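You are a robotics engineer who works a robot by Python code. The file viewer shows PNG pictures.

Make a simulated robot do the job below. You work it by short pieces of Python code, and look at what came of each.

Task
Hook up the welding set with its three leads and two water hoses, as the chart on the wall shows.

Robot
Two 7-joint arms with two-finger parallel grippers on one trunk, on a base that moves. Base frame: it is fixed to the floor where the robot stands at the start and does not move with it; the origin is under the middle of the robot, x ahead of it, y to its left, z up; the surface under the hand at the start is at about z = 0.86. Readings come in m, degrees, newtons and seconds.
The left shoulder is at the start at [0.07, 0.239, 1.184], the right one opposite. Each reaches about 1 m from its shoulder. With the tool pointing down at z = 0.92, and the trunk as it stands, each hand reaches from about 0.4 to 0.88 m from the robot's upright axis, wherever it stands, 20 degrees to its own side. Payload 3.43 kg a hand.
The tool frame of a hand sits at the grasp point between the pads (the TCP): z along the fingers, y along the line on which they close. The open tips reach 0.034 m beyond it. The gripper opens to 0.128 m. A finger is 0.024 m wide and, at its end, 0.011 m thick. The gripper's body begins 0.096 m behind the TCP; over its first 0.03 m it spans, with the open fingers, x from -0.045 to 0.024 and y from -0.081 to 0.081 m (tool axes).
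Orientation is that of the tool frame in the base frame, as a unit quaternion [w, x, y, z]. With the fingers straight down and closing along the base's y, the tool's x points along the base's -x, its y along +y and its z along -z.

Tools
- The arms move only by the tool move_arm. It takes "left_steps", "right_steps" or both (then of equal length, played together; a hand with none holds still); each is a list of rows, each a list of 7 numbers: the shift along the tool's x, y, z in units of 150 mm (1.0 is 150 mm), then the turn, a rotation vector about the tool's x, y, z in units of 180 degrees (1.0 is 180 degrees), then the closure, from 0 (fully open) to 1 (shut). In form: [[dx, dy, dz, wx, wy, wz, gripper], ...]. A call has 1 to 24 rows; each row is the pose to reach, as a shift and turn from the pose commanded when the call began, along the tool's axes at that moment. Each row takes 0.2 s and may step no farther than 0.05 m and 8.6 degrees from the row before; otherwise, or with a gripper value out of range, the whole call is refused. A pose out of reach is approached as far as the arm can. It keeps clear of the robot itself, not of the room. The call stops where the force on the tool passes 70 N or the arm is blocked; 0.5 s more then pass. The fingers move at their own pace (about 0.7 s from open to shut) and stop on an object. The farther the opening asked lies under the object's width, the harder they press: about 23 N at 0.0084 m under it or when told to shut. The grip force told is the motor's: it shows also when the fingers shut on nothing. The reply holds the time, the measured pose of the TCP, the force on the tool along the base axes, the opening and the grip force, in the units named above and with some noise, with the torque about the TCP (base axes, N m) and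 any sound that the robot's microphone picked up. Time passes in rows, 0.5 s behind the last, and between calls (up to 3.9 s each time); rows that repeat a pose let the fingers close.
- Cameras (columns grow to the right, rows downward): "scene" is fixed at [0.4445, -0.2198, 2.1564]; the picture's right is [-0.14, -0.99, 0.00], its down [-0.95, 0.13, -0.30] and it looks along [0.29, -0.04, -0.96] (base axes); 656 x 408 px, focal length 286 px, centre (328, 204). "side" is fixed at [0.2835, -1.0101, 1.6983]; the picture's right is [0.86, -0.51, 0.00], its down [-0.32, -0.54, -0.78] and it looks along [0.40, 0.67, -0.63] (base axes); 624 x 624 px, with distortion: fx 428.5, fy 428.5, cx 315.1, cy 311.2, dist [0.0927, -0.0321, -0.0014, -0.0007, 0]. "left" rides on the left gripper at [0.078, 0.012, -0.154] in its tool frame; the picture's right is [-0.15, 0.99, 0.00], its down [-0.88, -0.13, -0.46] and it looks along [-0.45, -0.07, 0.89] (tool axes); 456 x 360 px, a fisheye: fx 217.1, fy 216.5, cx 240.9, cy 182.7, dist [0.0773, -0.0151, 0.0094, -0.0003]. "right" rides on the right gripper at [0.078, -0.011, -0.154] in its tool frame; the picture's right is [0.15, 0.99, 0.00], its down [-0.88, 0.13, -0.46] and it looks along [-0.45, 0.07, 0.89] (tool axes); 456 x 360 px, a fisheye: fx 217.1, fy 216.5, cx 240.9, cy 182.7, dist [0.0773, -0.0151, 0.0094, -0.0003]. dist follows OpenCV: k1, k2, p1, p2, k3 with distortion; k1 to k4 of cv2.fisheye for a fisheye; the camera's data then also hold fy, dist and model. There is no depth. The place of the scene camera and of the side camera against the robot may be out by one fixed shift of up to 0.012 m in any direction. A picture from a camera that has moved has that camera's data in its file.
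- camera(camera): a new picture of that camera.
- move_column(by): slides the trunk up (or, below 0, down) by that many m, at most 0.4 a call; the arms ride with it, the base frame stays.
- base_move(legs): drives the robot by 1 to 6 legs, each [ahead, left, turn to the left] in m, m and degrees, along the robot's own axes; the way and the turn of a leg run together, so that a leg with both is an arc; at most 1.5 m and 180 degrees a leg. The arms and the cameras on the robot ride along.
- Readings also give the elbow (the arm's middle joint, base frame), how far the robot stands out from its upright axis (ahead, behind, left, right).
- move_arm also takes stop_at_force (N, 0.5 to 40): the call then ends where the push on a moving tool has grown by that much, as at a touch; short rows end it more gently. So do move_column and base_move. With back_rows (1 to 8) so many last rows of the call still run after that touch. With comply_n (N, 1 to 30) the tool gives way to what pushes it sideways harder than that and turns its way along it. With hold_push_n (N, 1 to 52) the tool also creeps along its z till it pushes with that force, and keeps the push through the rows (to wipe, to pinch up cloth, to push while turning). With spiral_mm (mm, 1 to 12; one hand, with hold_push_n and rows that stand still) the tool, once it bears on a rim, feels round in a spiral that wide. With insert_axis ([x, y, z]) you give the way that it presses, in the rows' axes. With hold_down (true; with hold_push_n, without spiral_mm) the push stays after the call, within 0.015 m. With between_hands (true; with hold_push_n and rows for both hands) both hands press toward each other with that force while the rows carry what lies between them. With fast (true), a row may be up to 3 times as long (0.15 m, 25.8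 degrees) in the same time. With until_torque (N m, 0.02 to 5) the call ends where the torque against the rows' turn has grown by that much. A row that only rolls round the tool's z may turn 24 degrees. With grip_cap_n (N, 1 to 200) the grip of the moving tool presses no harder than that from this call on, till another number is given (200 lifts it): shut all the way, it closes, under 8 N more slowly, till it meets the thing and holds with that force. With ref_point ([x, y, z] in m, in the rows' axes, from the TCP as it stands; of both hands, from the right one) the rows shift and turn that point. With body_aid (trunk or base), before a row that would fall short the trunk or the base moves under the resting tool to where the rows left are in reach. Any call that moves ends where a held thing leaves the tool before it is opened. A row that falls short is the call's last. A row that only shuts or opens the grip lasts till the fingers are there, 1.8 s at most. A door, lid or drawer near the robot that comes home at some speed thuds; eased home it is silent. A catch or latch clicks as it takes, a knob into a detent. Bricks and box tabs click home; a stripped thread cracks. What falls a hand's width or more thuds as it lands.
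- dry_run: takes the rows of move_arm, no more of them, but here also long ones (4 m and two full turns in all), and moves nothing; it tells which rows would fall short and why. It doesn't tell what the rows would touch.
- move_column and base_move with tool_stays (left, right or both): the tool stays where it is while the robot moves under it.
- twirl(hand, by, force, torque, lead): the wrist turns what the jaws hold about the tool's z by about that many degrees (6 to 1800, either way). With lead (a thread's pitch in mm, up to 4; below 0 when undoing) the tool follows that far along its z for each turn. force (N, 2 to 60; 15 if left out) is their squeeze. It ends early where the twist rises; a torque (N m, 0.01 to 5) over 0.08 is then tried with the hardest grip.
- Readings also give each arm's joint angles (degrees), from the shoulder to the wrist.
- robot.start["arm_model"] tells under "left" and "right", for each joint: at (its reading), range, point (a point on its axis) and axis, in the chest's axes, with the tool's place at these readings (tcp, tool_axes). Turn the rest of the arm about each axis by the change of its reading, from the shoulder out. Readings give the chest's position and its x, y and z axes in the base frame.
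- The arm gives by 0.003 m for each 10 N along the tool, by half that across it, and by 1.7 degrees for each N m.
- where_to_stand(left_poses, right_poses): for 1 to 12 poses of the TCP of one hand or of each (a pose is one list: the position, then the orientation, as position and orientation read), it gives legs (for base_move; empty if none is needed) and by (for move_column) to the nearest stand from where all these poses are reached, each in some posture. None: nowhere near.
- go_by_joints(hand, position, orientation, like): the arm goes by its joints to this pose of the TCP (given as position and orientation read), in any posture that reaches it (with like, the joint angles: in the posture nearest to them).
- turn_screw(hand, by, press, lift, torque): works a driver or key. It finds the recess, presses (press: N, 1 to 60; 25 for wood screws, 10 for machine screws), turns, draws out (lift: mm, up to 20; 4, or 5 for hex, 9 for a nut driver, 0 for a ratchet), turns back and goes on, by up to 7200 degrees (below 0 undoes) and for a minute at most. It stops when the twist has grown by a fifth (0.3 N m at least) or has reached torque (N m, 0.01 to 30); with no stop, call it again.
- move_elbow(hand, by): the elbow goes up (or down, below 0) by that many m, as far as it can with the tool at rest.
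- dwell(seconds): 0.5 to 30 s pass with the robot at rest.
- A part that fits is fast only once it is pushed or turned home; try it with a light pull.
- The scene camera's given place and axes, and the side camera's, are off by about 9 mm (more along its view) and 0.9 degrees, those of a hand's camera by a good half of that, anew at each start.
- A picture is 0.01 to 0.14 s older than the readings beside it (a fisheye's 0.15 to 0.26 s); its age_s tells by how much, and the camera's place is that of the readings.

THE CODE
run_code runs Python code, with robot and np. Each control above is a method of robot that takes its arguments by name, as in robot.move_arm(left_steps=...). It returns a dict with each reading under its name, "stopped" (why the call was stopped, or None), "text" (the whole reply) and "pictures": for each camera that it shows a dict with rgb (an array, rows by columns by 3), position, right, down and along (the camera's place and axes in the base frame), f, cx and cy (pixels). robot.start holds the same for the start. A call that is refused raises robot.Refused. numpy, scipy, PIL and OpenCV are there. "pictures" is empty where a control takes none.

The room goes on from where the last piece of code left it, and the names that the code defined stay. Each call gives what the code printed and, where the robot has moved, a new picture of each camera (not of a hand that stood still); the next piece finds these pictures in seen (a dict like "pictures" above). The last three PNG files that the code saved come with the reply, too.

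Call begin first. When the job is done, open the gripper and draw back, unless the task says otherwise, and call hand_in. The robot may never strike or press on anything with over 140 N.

Request:
begin()

```text
The code runs in /workdir/runs/start0.
time: 0.0
left_position: [0.679, 0.019, 1.359]
left_orientation: [-0.001, -0.001, 1.0, 0.001]
left_contact_force: [-0.3, -1.1, -0.5]
left_wrist_torque: [0.01, -0.04, 0.0]
left_opening: 0.128
left_finger_force: 0.1
left_joint angles: [128.6, -7.5, -113.7, 22.5, -48.9, 114.9, -148.9]
left_elbow: [0.4072, 0.1539, 1.4356]
right_position: [0.4576, -0.3931, 1.2764]
right_orientation: [-0.002, 0.0, 1.0, 0.002]
right_contact_force: [0.0, -0.7, -0.7]
right_wrist_torque: [0.03, -0.02, 0.01]
right_opening: 0.128
right_finger_force: 0.1
right_joint angles: [-10.7, 132.3, 31.3, 104.0, -46.0, 92.9, -148.7]
right_elbow: [0.1527, -0.545, 1.4713]
trunk travel left (down, up): [-0.664, 0.276]
robot x, y, heading: [0.002, 0.0014, 0.1]
stands out: [0.736, 0.299, 0.305, 0.636]
chest position: [0.0047, -0.0012, 1.1844]
chest axes: [[1.0, 0.0, -0.0036], [0.0, 1.0, 0.0018], [0.0036, -0.0018, 1.0]]
at 0 s; pictures: scene, right, left, side
```

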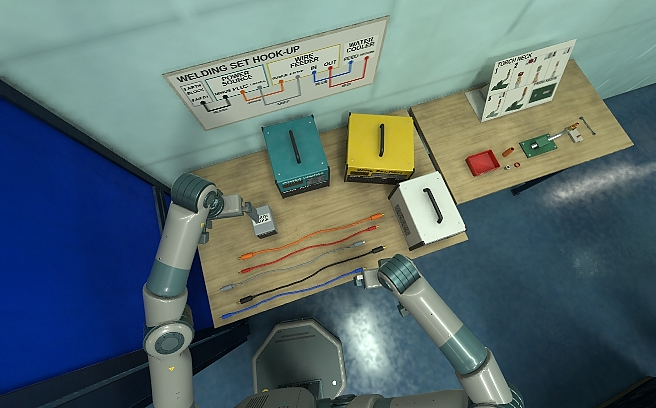

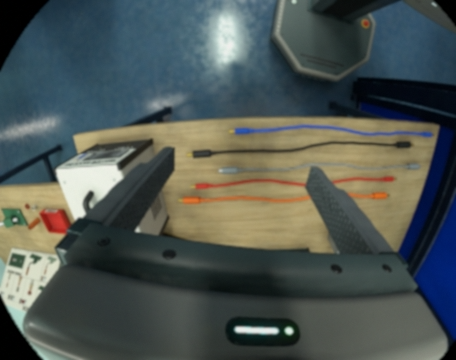

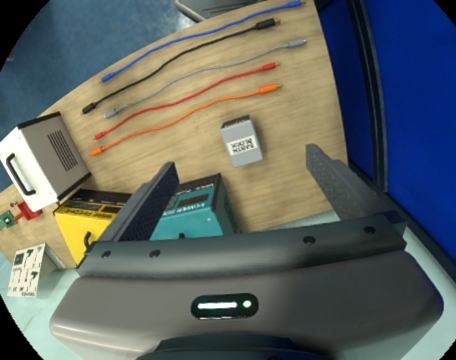

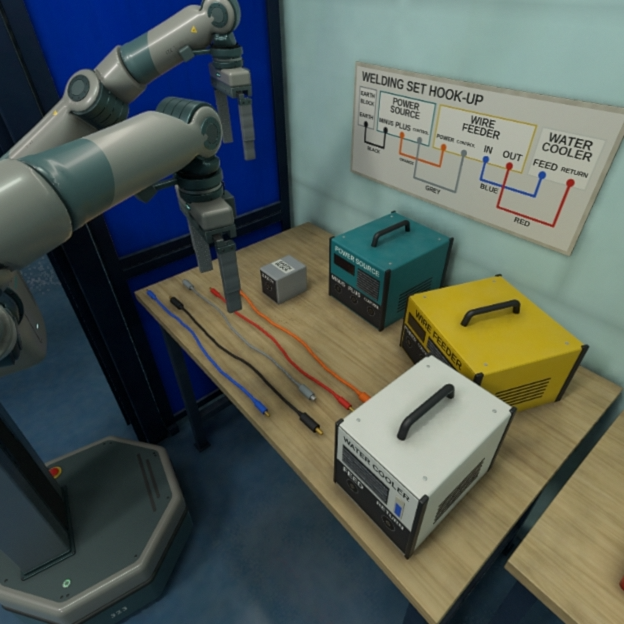

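```python
from PIL import Image
import cv2, os, json
print(robot.start.keys())
P=robot.start['pictures']
for k,v in P.items():
    print(k,{a:(b if a!='rgb' else b.shape) for a,b in v.items()})
print(json.dumps(robot.start['arm_model'],default=lambda o:o.tolist()))
def crop(rgb,x0,y0,x1,y1,s,name):
    im=Image.fromarray(rgb[y0:y1,x0:x1]).resize(((x1-x0)*s,(y1-y0)*s),Image.BICUBIC); im.save(name)
crop(P['side']['rgb'],340,50,624,270,4,'a.png')
crop(P['side']['rgb'],130,200,600,570,3,'b.png')
crop(P['scene']['rgb'],150,0,490,340,3,'c.png')
print(os.getcwd())
```

```text
dict_keys(['stopped', 'text', 'time', 'left_position', 'left_orientation', 'left_contact_force', 'left_wrist_torque', 'left_opening', 'left_finger_force', 'left_joint angles', 'left_elbow', 'right_position', 'right_orientation', 'right_contact_force', 'right_wrist_torque', 'right_opening', 'right_finger_force', 'right_joint angles', 'right_elbow', 'trunk travel left (down, up)', 'robot x, y, heading', 'stands out', 'chest position', 'chest axes', 'pictures', 'arm_model'])
scene {'position': array([ 0.4445, -0.2198,  2.1564]), 'right': array([-0.1372, -0.9905,  0.    ]), 'down': array([-0.9464,  0.1311, -0.2951]), 'along': array([ 0.2923, -0.0405, -0.9555]), 'f': 286.4, 'cx': 328.0, 'cy': 204.0, 'age_s': 0.084, 'rgb': (408, 656, 3)}
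right {'position': array([ 0.3781, -0.4062,  1.4299]), 'right': array([-1.447e-01,  9.895e-01,  9.000e-04]), 'down': array([0.8818, 0.1286, 0.4538]), 'along': array([ 0.449 ,  0.0664, -0.8911]), 'f': 217.1, 'cx': 240.9, 'cy': 182.7, 'fy': 216.5, 'dist': array([ 0.0773, -0.0151,  0.0094, -0.0003]), 'model': 'fisheye', 'age_s': 0.176, 'rgb': (360, 456, 3)}
left {'position': array([0.6012, 0.0312, 1.5148]), 'right': array([0.1463, 0.9893, 0.0024]), 'down': array([ 0.8806, -0.1313,  0.4554]), 'along': array([ 0.4509, -0.0644, -0.8903]), 'f': 217.1, 'cx': 240.9, 'cy': 182.7, 'fy': 216.5, 'dist': array([ 0.0773, -0.0151,  0.0094, -0.0003]), 'model': 'fisheye', 'age_s': 0.169, 'rgb': (360, 456, 3)}
side {'position': array([ 0.2835, -1.0101,  1.6983]), 'right': array([ 0.8582, -0.5132,  0.    ]), 'down': array([-0.3214, -0.5375, -0.7796]), 'along': array([ 0.4001,  0.6691, -0.6263]), 'f': 428.5, 'cx': 315.1, 'cy': 311.2, 'fy': 428.5, 'dist': array([ 0.0927, -0.0321, -0.0014, -0.0007,  0.    ]), 'model': 'radial', 'age_s': 0.1, 'rgb': (624, 624, 3)}
{"left": {"at": [128.64, -7.54, -113.68, 22.5, -48.9, 114.89, -148.86], "range": [[-66.0, 170.0], [-23.0, 147.0], [-147.0, 147.0], [2.0, 144.0], [-164.0, 164.0], [-115.0, 115.0], [-172.0, 172.0]], "point": [[0.0657, 0.1654, 0.0003], [0.0657, 0.2415, 0.0002], [0.165, 0.2248, 0.0801], [0.4017, 0.1562, 0.254], [0.4899, 0.1315, 0.3194], [0.667, 0.0245, 0.4171], [0.6674, 0.0243, 0.3621]], "axis": [[0.0, -1.0, 0.0018], [-0.6272, 0.0014, 0.7788], [-0.7721, 0.13, -0.6221], [0.6155, 0.397, -0.6809], [-0.7739, 0.4678, -0.4268], [0.5169, 0.856, 0.0009], [-0.0061, 0.0026, 1.0]], "slides": [false, false, false, false, false, false, false], "tcp": [0.6685, 0.0238, 0.1811], "tool_axes": [[-1.0, -0.0002, -0.0061], [-0.0002, 1.0, -0.0026], [0.0061, -0.0026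, -1.0]]}, "right": {"at": [-10.7, 132.34, 31.29, 103.99, -46.01, 92.87, -148.73], "range": [[-66.0, 170.0], [-23.0, 147.0], [-147.0, 147.0], [2.0, 144.0], [-164.0, 164.0], [-115.0, 115.0], [-172.0, 172.0]], "point": [[0.0657, -0.1612, 0.0009], [0.0657, -0.2374, 0.001], [0.0815, -0.3322, 0.0863], [0.148, -0.5421, 0.2925], [0.251, -0.5069, 0.3211], [0.4464, -0.3883, 0.3335], [0.4467, -0.3884, 0.2785]], "axis": [[0.0, -1.0, 0.0018], [-0.9833, 0.0003, 0.1822], [0.1227, -0.738, 0.6635], [-0.3956, 0.5768, 0.7147], [0.8535, 0.5183, 0.0542], [-0.5188, 0.8549, -0.0053], [0.0063, -0.0024, -1.0]], "slides": [false, false, false, false, false, false, false], "tcp": [0.4478, -0.3888, 0.0975], "tool_axes": [[-1.0, 0.0003, -0.0063], [0.0003, 1.0, -0.0024], [0.0063, -0.0024, -1.0]]}}
/workdir/runs/start0
at 0 s; pictures: a.png, b.png, c.png
```

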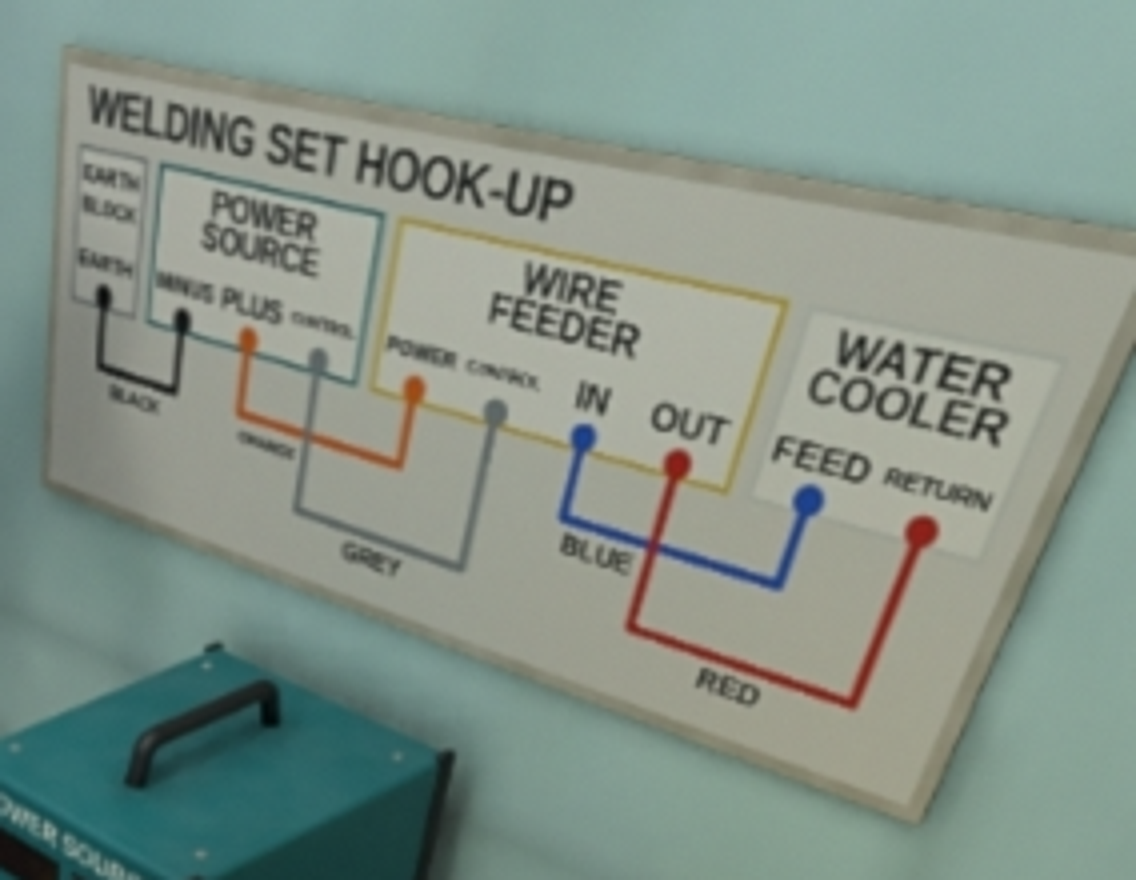

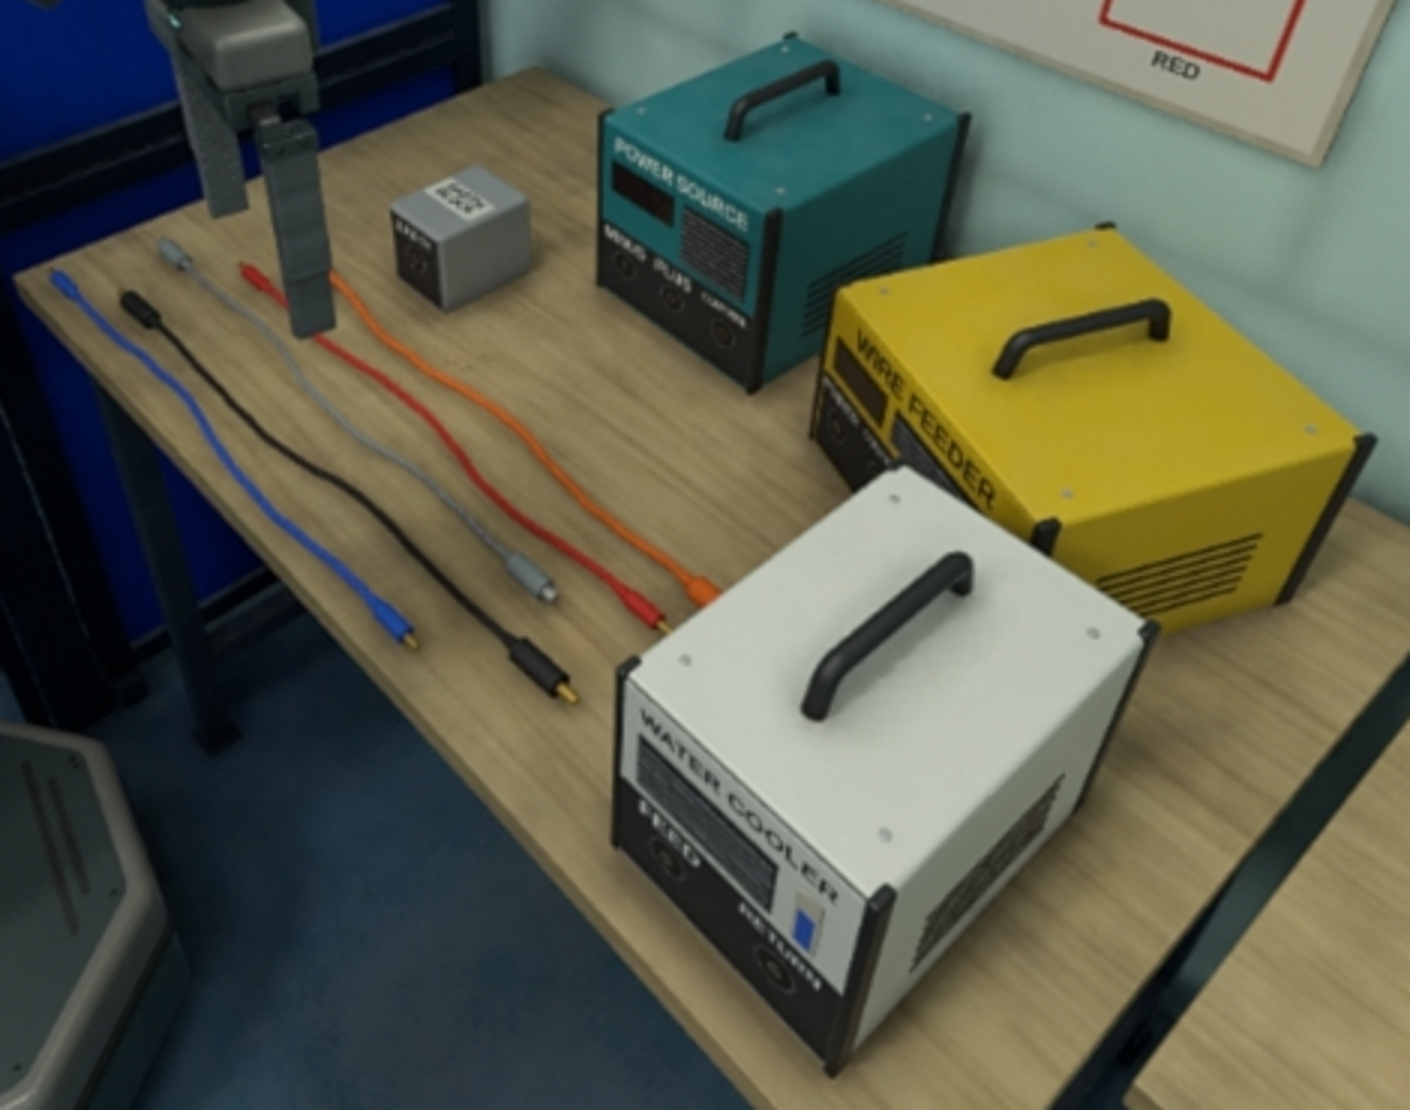

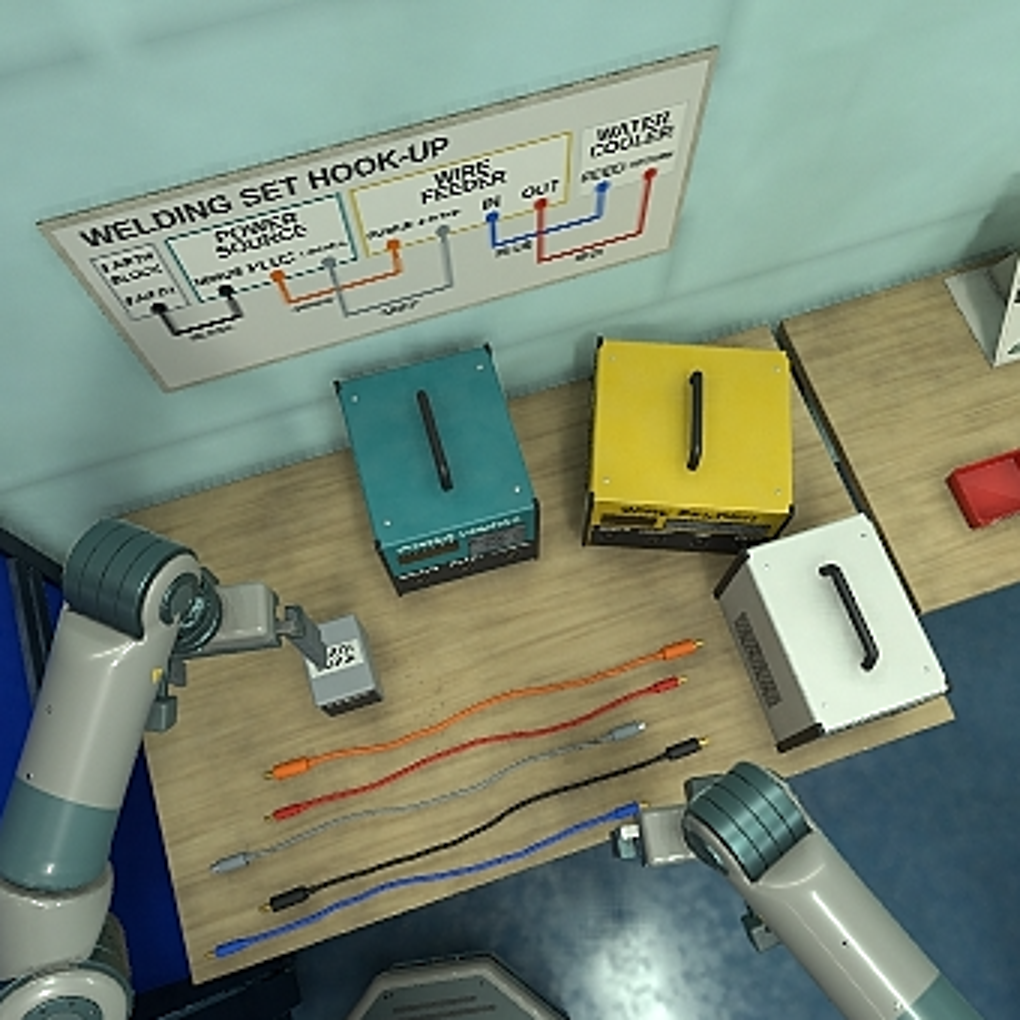

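```python
lib = r'''
import numpy as np, cv2
from PIL import Image, ImageDraw
from scipy.spatial.transform import Rotation as Rot, Slerp
from scipy.optimize import least_squares
np.set_printoptions(precision=4,suppress=True,linewidth=150)
def unit(v):
    v=np.array(v,float); return v/np.linalg.norm(v)
def q2R(q): return Rot.from_quat([q[1],q[2],q[3],q[0]]).as_matrix()
def R2q(R):
    q=Rot.from_matrix(R).as_quat(); return [float(q[3]),float(q[0]),float(q[1]),float(q[2])]
def camR(c): return np.array([c['right'],c['down'],c['along']]).T
def proj(c,X):
    X=np.atleast_2d(np.array(X,float)); p=(X-c['position'])@camR(c)
    m=c.get('model'); fx=c['f']; fy=c.get('fy',fx)
    if m=='fisheye':
        r=np.hypot(p[:,0],p[:,1]); th=np.arctan2(r,p[:,2]); k=c['dist']
        td=th*(1+k[0]*th**2+k[1]*th**4+k[2]*th**6+k[3]*th**8)
        s=td/np.maximum(r,1e-12); x=p[:,0]*s; y=p[:,1]*s
    else:
        x=p[:,0]/p[:,2]; y=p[:,1]/p[:,2]
        if m=='radial':
            k1,k2,p1,p2,k3=c['dist']; r2=x*x+y*y; d=1+k1*r2+k2*r2**2+k3*r2**3
            x,y=x*d+2*p1*x*y+p2*(r2+2*x*x), y*d+p1*(r2+2*y*y)+2*p2*x*y
    return np.stack([x*fx+c['cx'],y*fy+c['cy']],1)
def ray(c,uv):
    m=c.get('model'); fx=c['f']; fy=c.get('fy',fx)
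    x=(uv[0]-c['cx'])/fx; y=(uv[1]-c['cy'])/fy
    if m=='fisheye':
        td=np.hypot(x,y); th=td; k=c['dist']
        for i in range(30): th=td/(1+k[0]*th**2+k[1]*th**4+k[2]*th**6+k[3]*th**8)
        d=np.array([x/max(td,1e-12)*np.sin(th),y/max(td,1e-12)*np.sin(th),np.cos(th)])
    elif m=='radial':
        K=np.array([[fx,0,c['cx']],[0,fy,c['cy']],[0,0,1]])
        u=cv2.undistortPoints(np.array([[uv]],float),K,np.array(c['dist']))[0,0]; d=unit([u[0],u[1],1])
    else: d=unit([x,y,1])
    return camR(c)@d
def onz(c,uv,z):
    d=ray(c,uv); return c['position']+d*(z-c['position'][2])/d[2]
def onplane(c,uv,p,n):
    d=ray(c,uv); return c['position']+d*np.dot(np.array(p)-c['position'],n)/np.dot(d,n)
def tri(obs):
    A=np.zeros((3,3)); b=np.zeros(3)
    for c,uv in obs:
        d=ray(c,uv); M=np.eye(3)-np.outer(d,d); A+=M; b+=M@c['position']
    X=np.linalg.solve(A,b)
    return X,[np.round(proj(c,X)[0]-uv,1) for c,uv in obs]
def crop(rgb,x0,y0,x1,y1,s,name,gain=1.0,gamma=1.0):
    a=rgb[y0:y1,x0:x1].astype(float)/255
    a=(np.clip(a*gain,0,1)**gamma*255).astype(np.uint8)
    im=Image.fromarray(a).resize(((x1-x0)*s,(y1-y0)*s),Image.BICUBIC)
    if name: im.save(name)
    return im
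def ortho(c,o,ex,ey,w,h,res,gamma=1.0):
    """plane picture: centre o, picture right ex, picture down ey, size w,h (m), res m/px"""
    nx=int(round(w/res)); ny=int(round(h/res))
    xs=(np.arange(nx)-nx/2)*res; ys=(np.arange(ny)-ny/2)*res
    X,Y=np.meshgrid(xs,ys)
    Pts=np.array(o)+X.reshape(-1,1)*np.array(ex)+Y.reshape(-1,1)*np.array(ey)
    uv=proj(c,Pts).astype(np.float32)
    im=cv2.remap(c['rgb'],uv[:,0].reshape(ny,nx),uv[:,1].reshape(ny,nx),cv2.INTER_CUBIC)
    if gamma!=1: im=((im/255.)**gamma*255).astype(np.uint8)
    return im
'''
open('lib.py','w').write(lib); exec(lib)
S=P['scene']; D=P['side']
def sc(x,y): return (150+(x+.5)/3-.5,(y+.5)/3-.5)
def sd(x,y): return (130+(x+.5)/3-.5,200+(y+.5)/3-.5)
pairs={'blueR':((648,803),(414,647)),'blackR':((709,741),(573,698)),'greyR':((645,726),(551,597)),'blueL':((207,953),(52,268)),'blackL':((260,909),(120,291)),'greyL':((210,869),(162,242)),
'ps_screw_fl':((387,523),(642,110)),'ps_screw_fr':((517,490),(780,190)),'ps_bl':((355,399),(786,49)),'ps_br':((484,367),(928,118)),
'wf_fl':((607,482),(884,290)),'wf_fr':((777,492),(1068,493)),'wf_bl':((614,358),(1096,242)),'wf_br':((777,368),(1311,429)),
'wc_fl':((829,705),(685,660)),'wc_fr':((927,670),(885,835)),'wc_bl':((768,566),(895,498)),'wc_br':((862,535),(1093,633)),
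'tab_nl':((195,984),(14,277)),'ps_foot_r':((537,562),(753,391)),'wc_foot_l':((783,750),(618,847))}
for k,(a,b) in pairs.items():
    print(k,*tri([(S,sc(*a)),(D,sd(*b))]))
im=ortho(S,[0.75,-0.2,0.86],[0,-1,0],[-1,0,0],1.4,1.0,0.00125)
im=Image.fromarray(im); d=ImageDraw.Draw(im)
for x in np.arange(0.3,1.25,0.1):
    v=400-(x-0.75)/0.00125; d.line([(0,v),(1120,v)],fill=(255,255,255),width=1); d.text((2,v),'%.1f'%x,fill=(255,255,0))
for y in np.arange(-0.8,0.5,0.1):
    u=560-(y+0.2)/0.00125; d.line([(u,0),(u,800)],fill=(255,255,255),width=1); d.text((u+2,2),'%.1f'%y,fill=(255,255,0))
im.save('a.png')
```

```text
blueR [ 0.5225 -0.3985  0.8604] [array([-0.1,  1.1]), array([ 1.9, -0.5])]
blackR [ 0.6024 -0.5056  0.8634] [array([-0.1,  0.4]), array([ 0.9, -0.2])]
greyR [ 0.6376 -0.4139  0.8645] [array([-0.1,  0.5]), array([ 0.9, -0.2])]
blueL [0.4055 0.2469 0.8736] [array([-0.1,  0.9]), array([ 1.1, -0.1])]
blackL [0.4546 0.1715 0.8724] [array([-0.1,  0.6]), array([ 0.8, -0.1])]
greyL [0.5198 0.2403 0.8713] [array([-0.1,  0.3]), array([ 0.4, -0. ])]
ps_screw_fl [ 0.9327 -0.0844  1.0746] [array([ 0.1, -0.6]), array([-0.8,  0.4])]
ps_screw_fr [ 0.9589 -0.2668  1.0723] [array([ 0.2, -0.7]), array([-1.1,  0.5])]
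ps_bl [ 1.1315 -0.0566  1.0754] [array([ 0.3, -1. ]), array([-1.3,  0.6])]
ps_br [ 1.1554 -0.2448  1.0769] [array([ 0.2, -0.6]), array([-0.9,  0.4])]
wf_fl [ 0.9697 -0.3976  1.0396] [array([ 0.3, -0.8]), array([-1.4,  0.6])]
wf_fr [ 0.9242 -0.6379  1.0316] [array([ 0.3, -0.8]), array([-1.7,  0.6])]
wf_bl [ 1.1698 -0.4417  1.042 ] [array([ 0.5, -1.1]), array([-2.1,  0.9])]
wf_br [ 1.1223 -0.682   1.0346] [array([ 0.4, -0.8]), array([-1.9,  0.7])]
wc_fl [ 0.6047 -0.6292  1.0484] [array([-0.1,  0.4]), array([ 0.8, -0.2])]
wc_fr [ 0.6348 -0.7729  1.0405] [array([-0.1,  0.2]), array([ 0.5, -0.1])]
wc_bl [ 0.8061 -0.5924  1.0496] [array([-0., -0.]), array([-0. ,  0.1])]
wc_br [ 0.8368 -0.7358  1.0414] [array([ 0.1, -0.2]), array([-0.5,  0.2])]
tab_nl [0.3678 0.2686 0.8617] [array([-0.1,  0.7]), array([ 0.9, -0.1])]
ps_foot_r [ 0.9309 -0.292   0.8625] [array([ 0.3, -1.2]), array([-2. ,  0.7])]
wc_foot_l [ 0.5735 -0.6168  0.8485] [array([-0.2,  0.9]), array([ 1.8, -0.5])]
at 0 s; pictures: a.png
```

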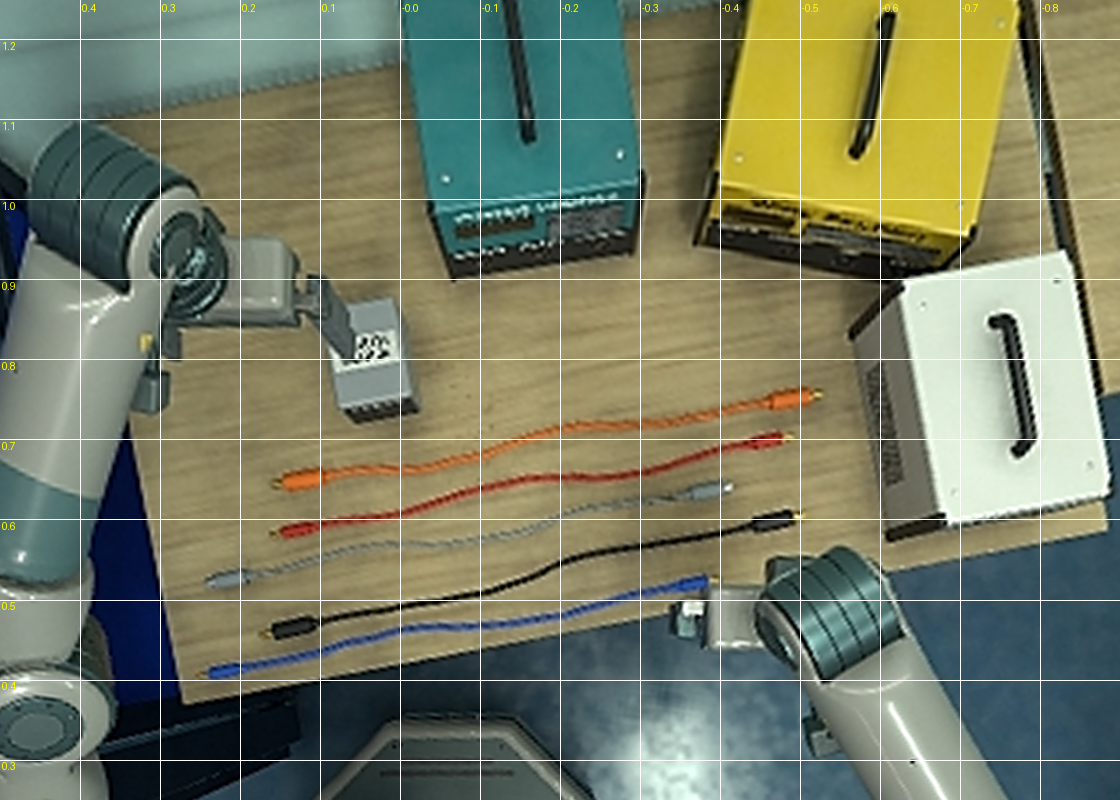

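```python
lib2 = r'''
ST={'r':robot.start,'grip':{'left':0.0,'right':0.0}}
def upd(r):
    if 'left_position' in r: ST['r']=r
    return r
def pose(h,r=None):
    r=r or ST['r']; return np.array(r[h+'_position'],float),q2R(unit(r[h+'_orientation']))
def Rtool(az,tilt,roll=0,flip=False):
    """az: heading (deg) the fingers lean toward; tilt from straight down; roll about heading axis; flip: camera on the far side"""
    R0=np.array([[-1,0,0],[0,1,0],[0,0,-1]],float)
    if flip: R0=R0@Rot.from_euler('z',180,degrees=True).as_matrix()
    return Rot.from_euler('z',az,degrees=True).as_matrix()@Rot.from_euler('x',roll,degrees=True).as_matrix()@Rot.from_euler('y',-tilt,degrees=True).as_matrix()@R0
def row(p0,R0,p,R,g):
    return [float(x) for x in list(R0.T@(p-p0)/0.15)+list(Rot.from_matrix(R0.T@R).as_rotvec()/np.pi)+[g]]
def interp(p0,R0,p1,R1,step=0.04,astep=7.5,nmin=1):
    rv=Rot.from_matrix(R0.T@R1).as_rotvec()
    n=int(max(nmin,np.ceil(np.linalg.norm(p1-p0)/step),np.ceil(np.degrees(np.linalg.norm(rv))/astep)))
    return [(p0+(p1-p0)*i/n,R0@Rot.from_rotvec(rv*i/n).as_matrix()) for i in range(1,n+1)]
def brief(h,r=None):
    r=r or ST['r']
    print(h,'t',r['time'],'p',r[h+'_position'],'F',r[h+'_contact_force'],'T',r[h+'_wrist_torque'],'open',r[h+'_opening'],'gf',r[h+'_finger_force'],'J',r[h+'_joint angles'],'STOP' if r['stopped'] else '',r['stopped'] or '')
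    ex=extra(r)
    if ex: print('   ',ex)
KN=('time','left_','right_','trunk travel','robot x','stands out','chest ')
def extra(r): return ' | '.join(l for l in r['text'].split('\n') if l.strip() and not l.startswith(KN))
def play(h,poses,g=None,quiet=False,**kw):
    if g is None: g=ST['grip'][h]
    p0,R0=pose(h)
    i=0
    while i<len(poses):
        ch=[]
        for p,R in poses[i:i+24]:
            if ch and np.linalg.norm(Rot.from_matrix(R0.T@R).as_rotvec())>2.6: break
            ch.append((p,R))
        r=upd(robot.move_arm(**{h+'_steps':[row(p0,R0,p,R,g) for p,R in ch]},**kw)); ST['grip'][h]=g
        i+=len(ch); p0,R0=ch[-1]
        if r['stopped']: break
        if i<len(poses) and extra(r): print('  ',extra(r))
    if not quiet or r['stopped']: brief(h)
    return r
def goto(h,p,R=None,g=None,step=0.04,astep=7.5,via=(),**kw):
    p0,R0=pose(h); poses=[]
    for pv,Rv in list(via)+[(p,R)]:
        pv=np.array(pv,float); Rv=R0 if Rv is None else Rv
        poses+=interp(p0,R0,pv,Rv,step,astep); p0,R0=pv,Rv
    return play(h,poses,g,**kw)
def dry(h,p,R,via=()):
    p0,R0=pose(h); pa,Ra=p0,R0; poses=[]
    for pv,Rv in list(via)+[(p,R)]:
        pv=np.array(pv,float); poses+=interp(pa,Ra,pv,Rv,0.1,20); pa,Ra=pv,Rv
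    r=robot.dry_run(**{h+'_steps':[row(p0,R0,a,b,ST['grip'][h]) for a,b in poses]}); print(len(poses),'rows:',r['text']); return r
def cam(n):
    r=robot.camera(camera=n); return r['pictures'][n]
'''
open('lib2.py','w').write(lib2); exec(lib2)
for i in range(4):
    r=robot.dwell(seconds=0.5); print(r['right_position'],r['right_orientation'],r['right_contact_force'])
upd(r); print(r['text'])
r=robot.camera(camera='right'); print(r.keys(), r['text'])
dry('right',[0.78,-0.2,1.0],Rtool(8,45))
dry('left',[0.62,0.03,1.0],Rtool(8,45))
```

```text
[0.4571, -0.3933, 1.2761] [-0.002, 0.0, 1.0, 0.002] [0.4, 0.6, 0.3]
[0.4571, -0.3932, 1.2762] [-0.002, 0.0, 1.0, 0.002] [0.1, -0.4, 0.2]
[0.4571, -0.3932, 1.2762] [-0.002, 0.0, 1.0, 0.002] [-0.3, -0.7, -0.5]
[0.4571, -0.3932, 1.2762] [-0.002, 0.0, 1.0, 0.002] [0.2, 0.5, -0.2]
time: 2.0
left_position: [0.6783, 0.0177, 1.3595]
left_orientation: [-0.001, -0.001, 1.0, 0.001]
left_contact_force: [-0.9, -0.2, 0.7]
left_mean force: [-0.01, 0.05, -0.28]
left_wrist_torque: [-0.01, -0.01, -0.02]
left_opening: 0.128
left_finger_force: 0.0
left_joint angles: [128.5, -7.8, -113.7, 21.9, -49.0, 115.2, -149.2]
left_elbow: [0.4067, 0.153, 1.4353]
right_position: [0.4571, -0.3932, 1.2762]
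right_orientation: [-0.002, 0.0, 1.0, 0.002]
right_contact_force: [0.2, 0.5, -0.2]
right_mean force: [0.02, 0.11, -0.42]
right_wrist_torque: [-0.04, -0.03, -0.03]
right_opening: 0.128
right_finger_force: 0.0
right_joint angles: [-10.7, 132.3, 31.3, 104.0, -46.0, 92.9, -148.7]
right_elbow: [0.1527, -0.545, 1.4713]
trunk travel left (down, up): [-0.664, 0.276]
robot x, y, heading: [0.002, 0.0014, 0.1]
stands out: [0.736, 0.299, 0.305, 0.636]
chest position: [0.0047, -0.0012, 1.1844]
chest axes: [[1.0, 0.0, -0.0036], [0.0, 1.0, 0.0018], [0.0036, -0.0018, 1.0]]
dict_keys(['stopped', 'text', 'taken', 'pictures']) taken
5 rows: every row is in reach
4 rows: every row is in reach
at 2 s; pictures: scene, side
```

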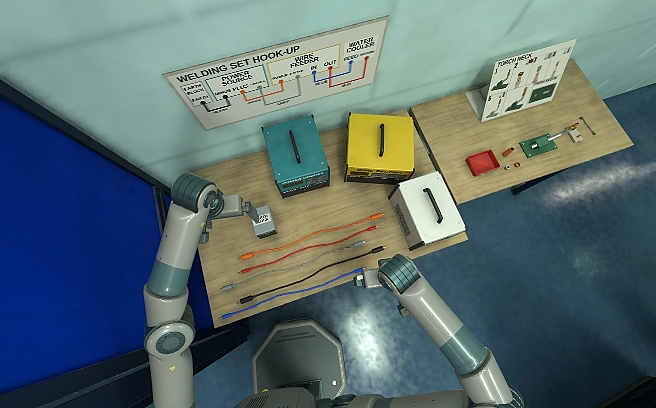

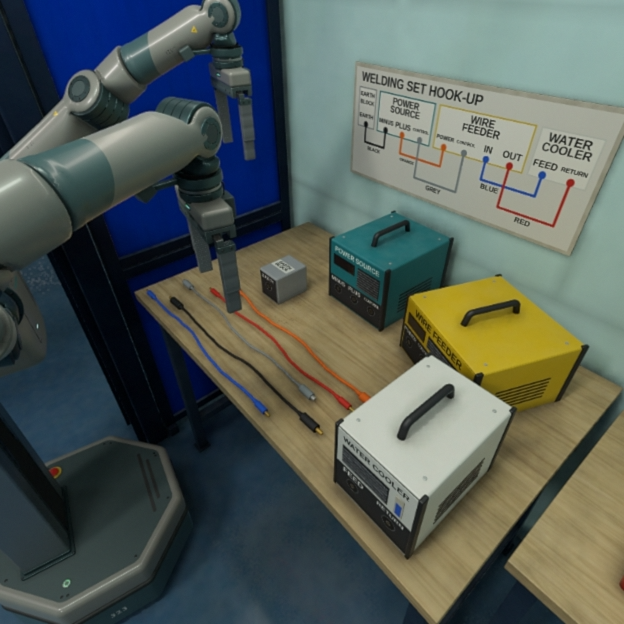

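```python
V={}
goto('right',[0.78,-0.2,1.0],Rtool(8,45))
V['ps1']=cam('right')
crop(V['ps1']['rgb'],0,0,456,360,3,'a.png')
```

```text
right t 5.7 p [0.7786, -0.2009, 1.0006] F [-0.2, 0.0, 0.0] T [0.01, -0.02, -0.02] open 0.128 gf 0.0 J [-64.6, 146.9, 49.0, 101.6, -125.7, 41.5, -96.3]  
    right joints allow a turn about the tool's z of: [270.0, -70.0]
at 6 s; pictures: scene, right, side, a.png
```

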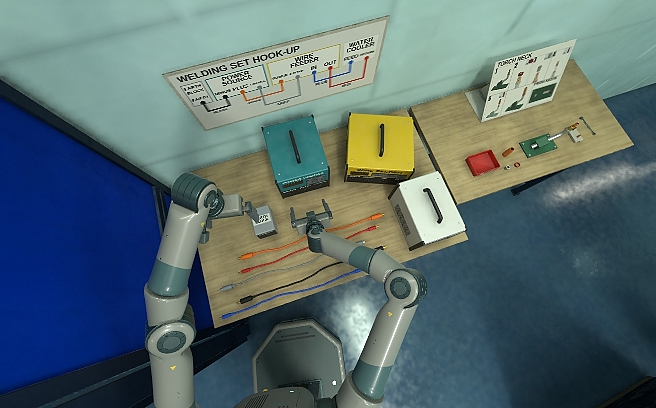

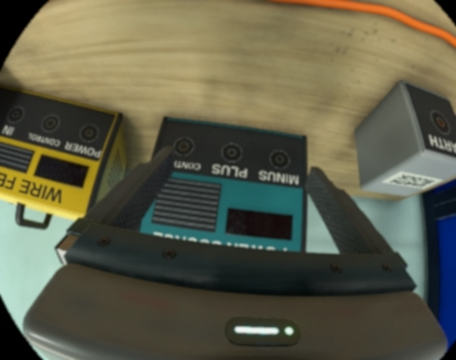

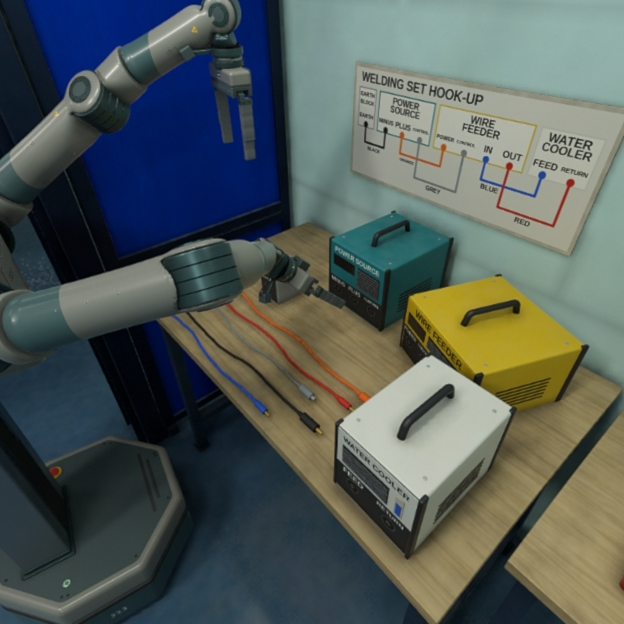

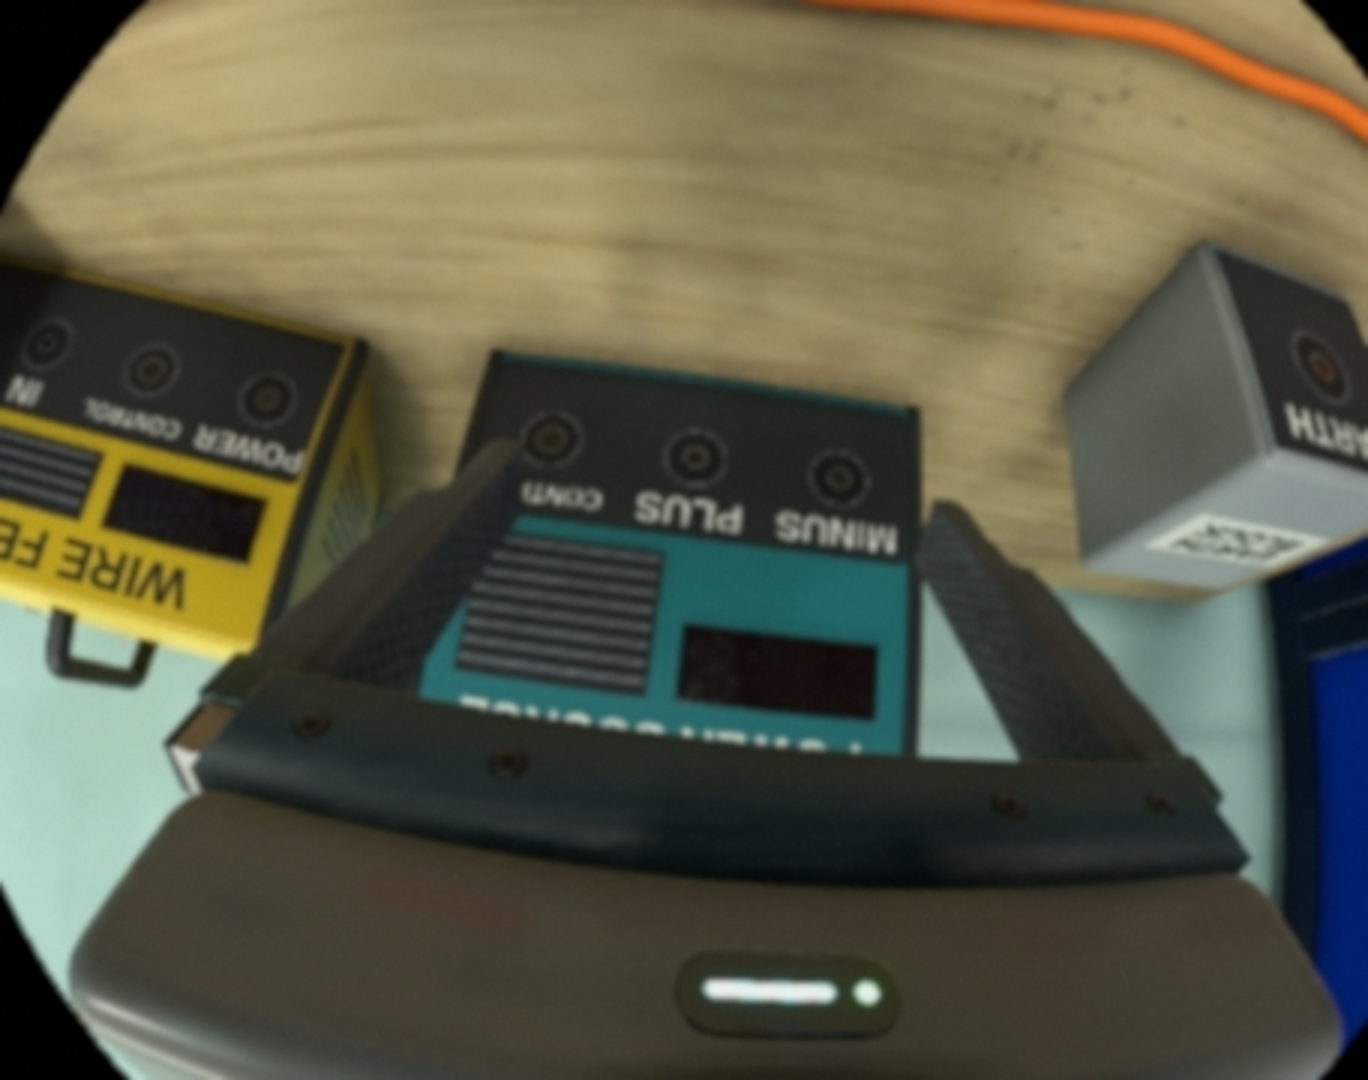

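```python
lib3 = r'''
AM=robot.start['arm_model']
def chest(r=None):
    r=r or ST['r']; return np.array(r['chest position'],float),np.array(r['chest axes'],float).T
def _rod(a,t):
    K=np.array([[0,-a[2],a[1]],[a[2],0,-a[0]],[-a[1],a[0],0]]); return np.eye(3)+np.sin(t)*K+(1-np.cos(t))*K@K
_M={h:dict(at=np.array(AM[h]['at']),pt=np.array(AM[h]['point']),ax=np.array([unit(a) for a in AM[h]['axis']]),tcp=np.array(AM[h]['tcp']),R=np.array(AM[h]['tool_axes']).T,rng=np.array(AM[h]['range'])) for h in('left','right')}
def fk(h,q,ch=None,full=False):
    m=_M[h]; cp,cR=ch or chest(); R=cR.copy(); t=cp.copy(); pts=[]; axs=[]
    for i in range(7):
        pts.append(R@m['pt'][i]+t); axs.append(R@m['ax'][i])
        Ri=_rod(m['ax'][i],np.radians(q[i]-m['at'][i]))
        t=t+R@(m['pt'][i]-Ri@m['pt'][i]); R=R@Ri
    p=R@m['tcp']+t; Rt=R@m['R']
    return (p,Rt,np.array(pts),np.array(axs)) if full else (p,Rt)
def ik(h,p,R,q0,ch=None,margin=3,it=80):
    m=_M[h]; q=np.array(q0,float); lo=m['rng'][:,0]+margin; hi=m['rng'][:,1]-margin; q=np.clip(q,lo,hi)
    for k in range(it):
        pp,RR,pts,axs=fk(h,q,ch,True)
        e=np.r_[p-pp,0.3*Rot.from_matrix(R@RR.T).as_rotvec()]
        if np.linalg.norm(e)<3e-4: return q,True
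        J=np.r_[np.cross(axs,pp-pts).T,0.3*axs.T]
        dq=J.T@np.linalg.solve(J@J.T+1e-4*np.eye(6),e)
        blk=((q<=lo)&(dq<0))|((q>=hi)&(dq>0))
        if blk.any():
            J[:,blk]=0; dq=J.T@np.linalg.solve(J@J.T+1e-4*np.eye(6),e)
        dq=np.degrees(dq); s=min(1,20/max(1e-9,np.abs(dq).max())); q=np.clip(q+dq*s,lo,hi)
    return q,False
def marg(h,q):
    m=_M[h]; return np.minimum(q-m['rng'][:,0],m['rng'][:,1]-q).min()
def iks(h,p,R,n=40,ch=None,seed=0):
    rs=np.random.RandomState(seed); m=_M[h]; out=[]
    for i in range(n):
        q,ok=ik(h,np.array(p,float),R,rs.uniform(m['rng'][:,0],m['rng'][:,1]),ch)
        if ok: out.append((marg(h,q),q,fk(h,q,ch,True)[2][3]))
    out.sort(key=lambda a:-a[0]); return out
def joints(h): return np.array(ST['r'][h+'_joint angles'],float)
'''
open('lib3.py','w').write(lib3); exec(lib3)
for h in('left','right'):
    p,R=fk(h,joints(h)); print(p,pose(h)[0],np.degrees(Rot.from_matrix(R@pose(h)[1].T).as_rotvec()))
print(ST['r']['text'])
for m,q,e in iks('right',[0.78,-0.2,1.0],Rtool(8,45))[:14]: print(round(m),q.round(0),e)
for m,q,e in iks('left',[0.78,-0.1,1.0],Rtool(8,45))[:14]: print(round(m),q.round(0),e)
```

```text
[0.6729 0.0212 1.3616] [0.6785 0.0175 1.3599] [-0.0523 -0.0846 -0.2438]
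[ 0.7748 -0.1976  1.003 ] [ 0.7786 -0.2009  1.0006] [-0.0519 -0.2267  0.0545]
time: 5.7
left_position: [0.6785, 0.0175, 1.3599]
left_orientation: [-0.001, -0.001, 1.0, 0.001]
left_contact_force: [0.3, 0.4, -0.6]
left_wrist_torque: [0.0, 0.0, -0.02]
left_opening: 0.128
left_finger_force: 0.1
left_joint angles: [128.6, -8.1, -113.7, 21.5, -49.0, 115.5, -149.3]
left_elbow: [0.4044, 0.1503, 1.4346]
right_position: [0.7786, -0.2009, 1.0006]
right_orientation: [0.381, -0.063, 0.922, 0.024]
right_contact_force: [-0.2, 0.0, 0.0]
right_wrist_torque: [0.01, -0.02, -0.02]
right_opening: 0.128
right_finger_force: 0.0
right_joint angles: [-64.6, 146.9, 49.0, 101.6, -125.7, 41.5, -96.3]
right_elbow: [0.415, -0.4517, 1.3244]
right joints allow a turn about the tool's z of: [270.0, -70.0]
trunk travel left (down, up): [-0.664, 0.276]
robot x, y, heading: [0.002, 0.0014, 0.1]
stands out: [0.821, 0.299, 0.306, 0.541]
chest position: [0.005, -0.0008, 1.1821]
chest axes: [[1.0, 0.0, -0.0046], [0.0, 1.0, 0.0012], [0.0046, -0.0012, 1.0]]
36 [ 66.  36. -56. 100.  41. -79.  44.] [ 0.4102 -0.4668  1.0518]
35 [ 65.  35. -54. 100.  40. -80.  43.] [ 0.4099 -0.4631  1.0448]
27 [  70.   38.  -63.  100. -137.   76. -132.] [ 0.4112 -0.4774  1.0757]
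25 [ 55.  26. -35. 100.  32. -90.  31.] [ 0.4064 -0.4109  0.9774]
25 [ 55.  26. -35. 100.  32. -90.  31.] [ 0.4066 -0.4106  0.9774]
22 [ 52.  22. -28. 100.  27. -93.  25.] [ 0.4051 -0.3824  0.9545]
19 [ 49.  17. -22. 100.  23. -96.  19.] [ 0.4038 -0.3531  0.9366]
18 [ 114.   34. -129.  100. -125.   42.  -99.] [ 0.4174 -0.4567  1.3116]
16 [  55.   26.  -35.  100. -148.   90. -149.] [ 0.4067 -0.4112  0.9781]
14 [  46.    2.   -5.  100.    8. -101.    1.] [ 0.4002 -0.2532  0.9072]
14 [  53.   24.  -32.  100. -150.   91. -152.] [ 0.4059 -0.3972  0.9657]
14 [ 116.   32. -133.  100. -125.   39.  -96.] [ 0.4176 -0.4457  1.3282]
13 [  52.   23.  -30.  100. -151.   92. -153.] [ 0.4055 -0.3908  0.9607]
9 [ 119.   30. -138.  100.   54.  -36.   88.] [ 0.4176 -0.4327  1.3452]
21 [ 89.  -2. -90.  73.  44. -85.  86.] [0.4977 0.194  1.1707]
21 [ 87.  -2. -88.  73.  42. -86.  84.] [0.4973 0.1937 1.1617]
21 [ 86.  -2. -87.  73.  41. -87.  84.] [0.497  0.1937 1.1557]
21 [  93.   -2.  -97.   73. -131.   81.  -91.] [0.4974 0.1925 1.1978]
20 [  98.   -3. -106.   73. -124.   75.  -86.] [0.4936 0.1855 1.2343]
18 [ 74.  -5. -67.  73.  22. -95.  70.] [0.4817 0.1741 1.0763]
17 [ 71.  -6. -62.  73.  17. -96.  66.] [0.4755 0.1655 1.0594]
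13 [  78.   -3.  -73.   73. -151.   93. -105.] [0.4889 0.1839 1.1016]
10 [  76.   -4.  -70.   73. -154.   94. -108.] [0.4857 0.1798 1.0893]
7 [  74.   -5.  -68.   73. -157.   95. -109.] [0.4828 0.1757 1.0796]
4 [  72.   -6.  -64.   73. -160.   96. -112.] [0.4786 0.17   1.0674]
4 [ 56. -19. -34.  73. -14. -97.  42.] [0.4176 0.082  0.9845]
3 [  72.   -6.  -64.   73. -161.   96. -113.] [0.4777 0.1687 1.0649]
3 [ 56. -20. -32.  73. -15. -97.  41.] [0.4149 0.0781 0.983 ]
at 6 s; pictures: none, as the robot has not moved
```

```python
goto('right',[0.62,-0.32,1.22],Rtool(0,30))
sol=iks('right',[0.62,-0.40,1.25],Rtool(-10,30),n=60)
for m,q,e in sol[:14]: print(round(m),q.round(0),e)
```

```text
right t 8.6 p [0.6203, -0.3175, 1.2185] F [0.1, 0.0, -0.9] T [0.0, 0.02, 0.01] open 0.128 gf 0.1 J [-31.5, 131.4, 48.7, 110.4, -78.4, 65.9, -127.7]  
    right joints allow a turn about the tool's z of: [310.0, -40.0]
30 [ 137.   58. -111.  104.  -86.   85. -127.] [ 0.2521 -0.5857  1.362 ]
24 [-41. 123.  66. 104.  95. -84.  52.] [ 0.2482 -0.5839  1.3691]
17 [ 149.   54. -130.  104.  100.  -76.   51.] [ 0.2284 -0.5703  1.4078]
17 [-24. 130.  39. 104. 105. -69.  50.] [ 0.2138 -0.5529  1.4402]
16 [-23. 131.  37. 104. 106. -67.  49.] [ 0.2109 -0.5485  1.447 ]
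15 [ -22.  132.   36.  104.  -74.   66. -131.] [ 0.2089 -0.5451  1.452 ]
13 [-20. 134.  31. 104. 109. -63.  48.] [ 0.2037 -0.5352  1.4655]
11 [-18. 136.  28. 104. 111. -60.  47.] [ 0.1995 -0.5253  1.4773]
9 [-17. 138.  25. 104. 113. -58.  46.] [ 0.1967 -0.5178  1.4856]
9 [ 106.   58.  -68.  104.  -98.  106. -128.] [ 0.3122 -0.5852  1.2664]
9 [ -57.  121.   89.  104.  -92.   95. -127.] [ 0.2791 -0.5911  1.316 ]
8 [ 104.   57.  -64.  104.   81. -107.   52.] [ 0.3178 -0.583   1.2585]
7 [ 104.   57.  -64.  104.   81. -108.   52.] [ 0.3182 -0.5828  1.2579]
6 [-60. 121.  93. 104.  87. -97.  53.] [ 0.2844 -0.5911  1.3073]
at 9 s; pictures: scene, right, side
```

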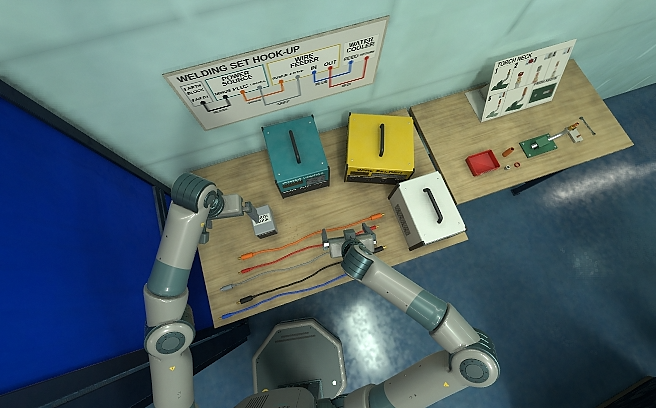

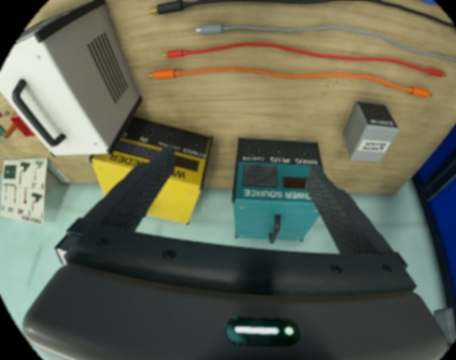

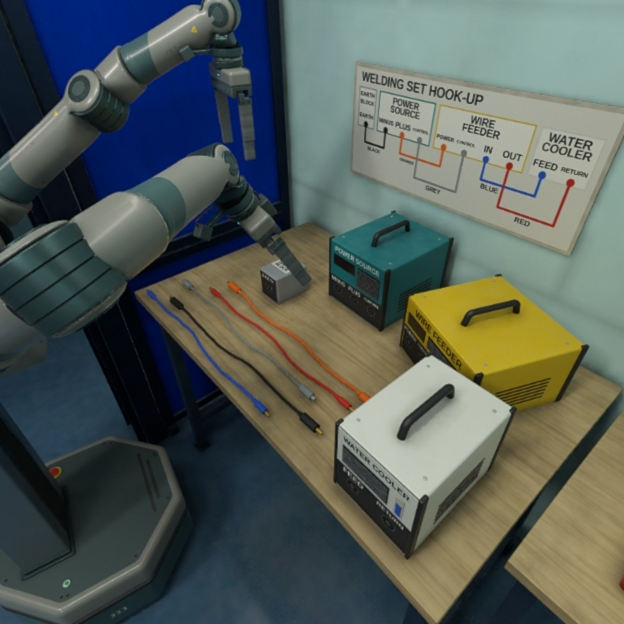

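```python
V['hi1']=cam('right')
try:
    r=upd(robot.go_by_joints(hand='right',position=[0.62,-0.40,1.27],orientation=R2q(Rtool(-10,30)),like=[137,58,-111,104,94,-85,53])); brief('right')
except robot.Refused as e: print('refused',e)
V['hi2']=cam('right')
```

```text
right t 17.0 p [0.6195, -0.4002, 1.2697] F [0.8, -0.1, -0.1] T [-0.01, -0.02, 0.01] open 0.128 gf 0.1 J [134.9, 57.7, -105.0, 102.1, 93.9, -89.5, 51.9]
at 17 s; pictures: scene, right, side
```

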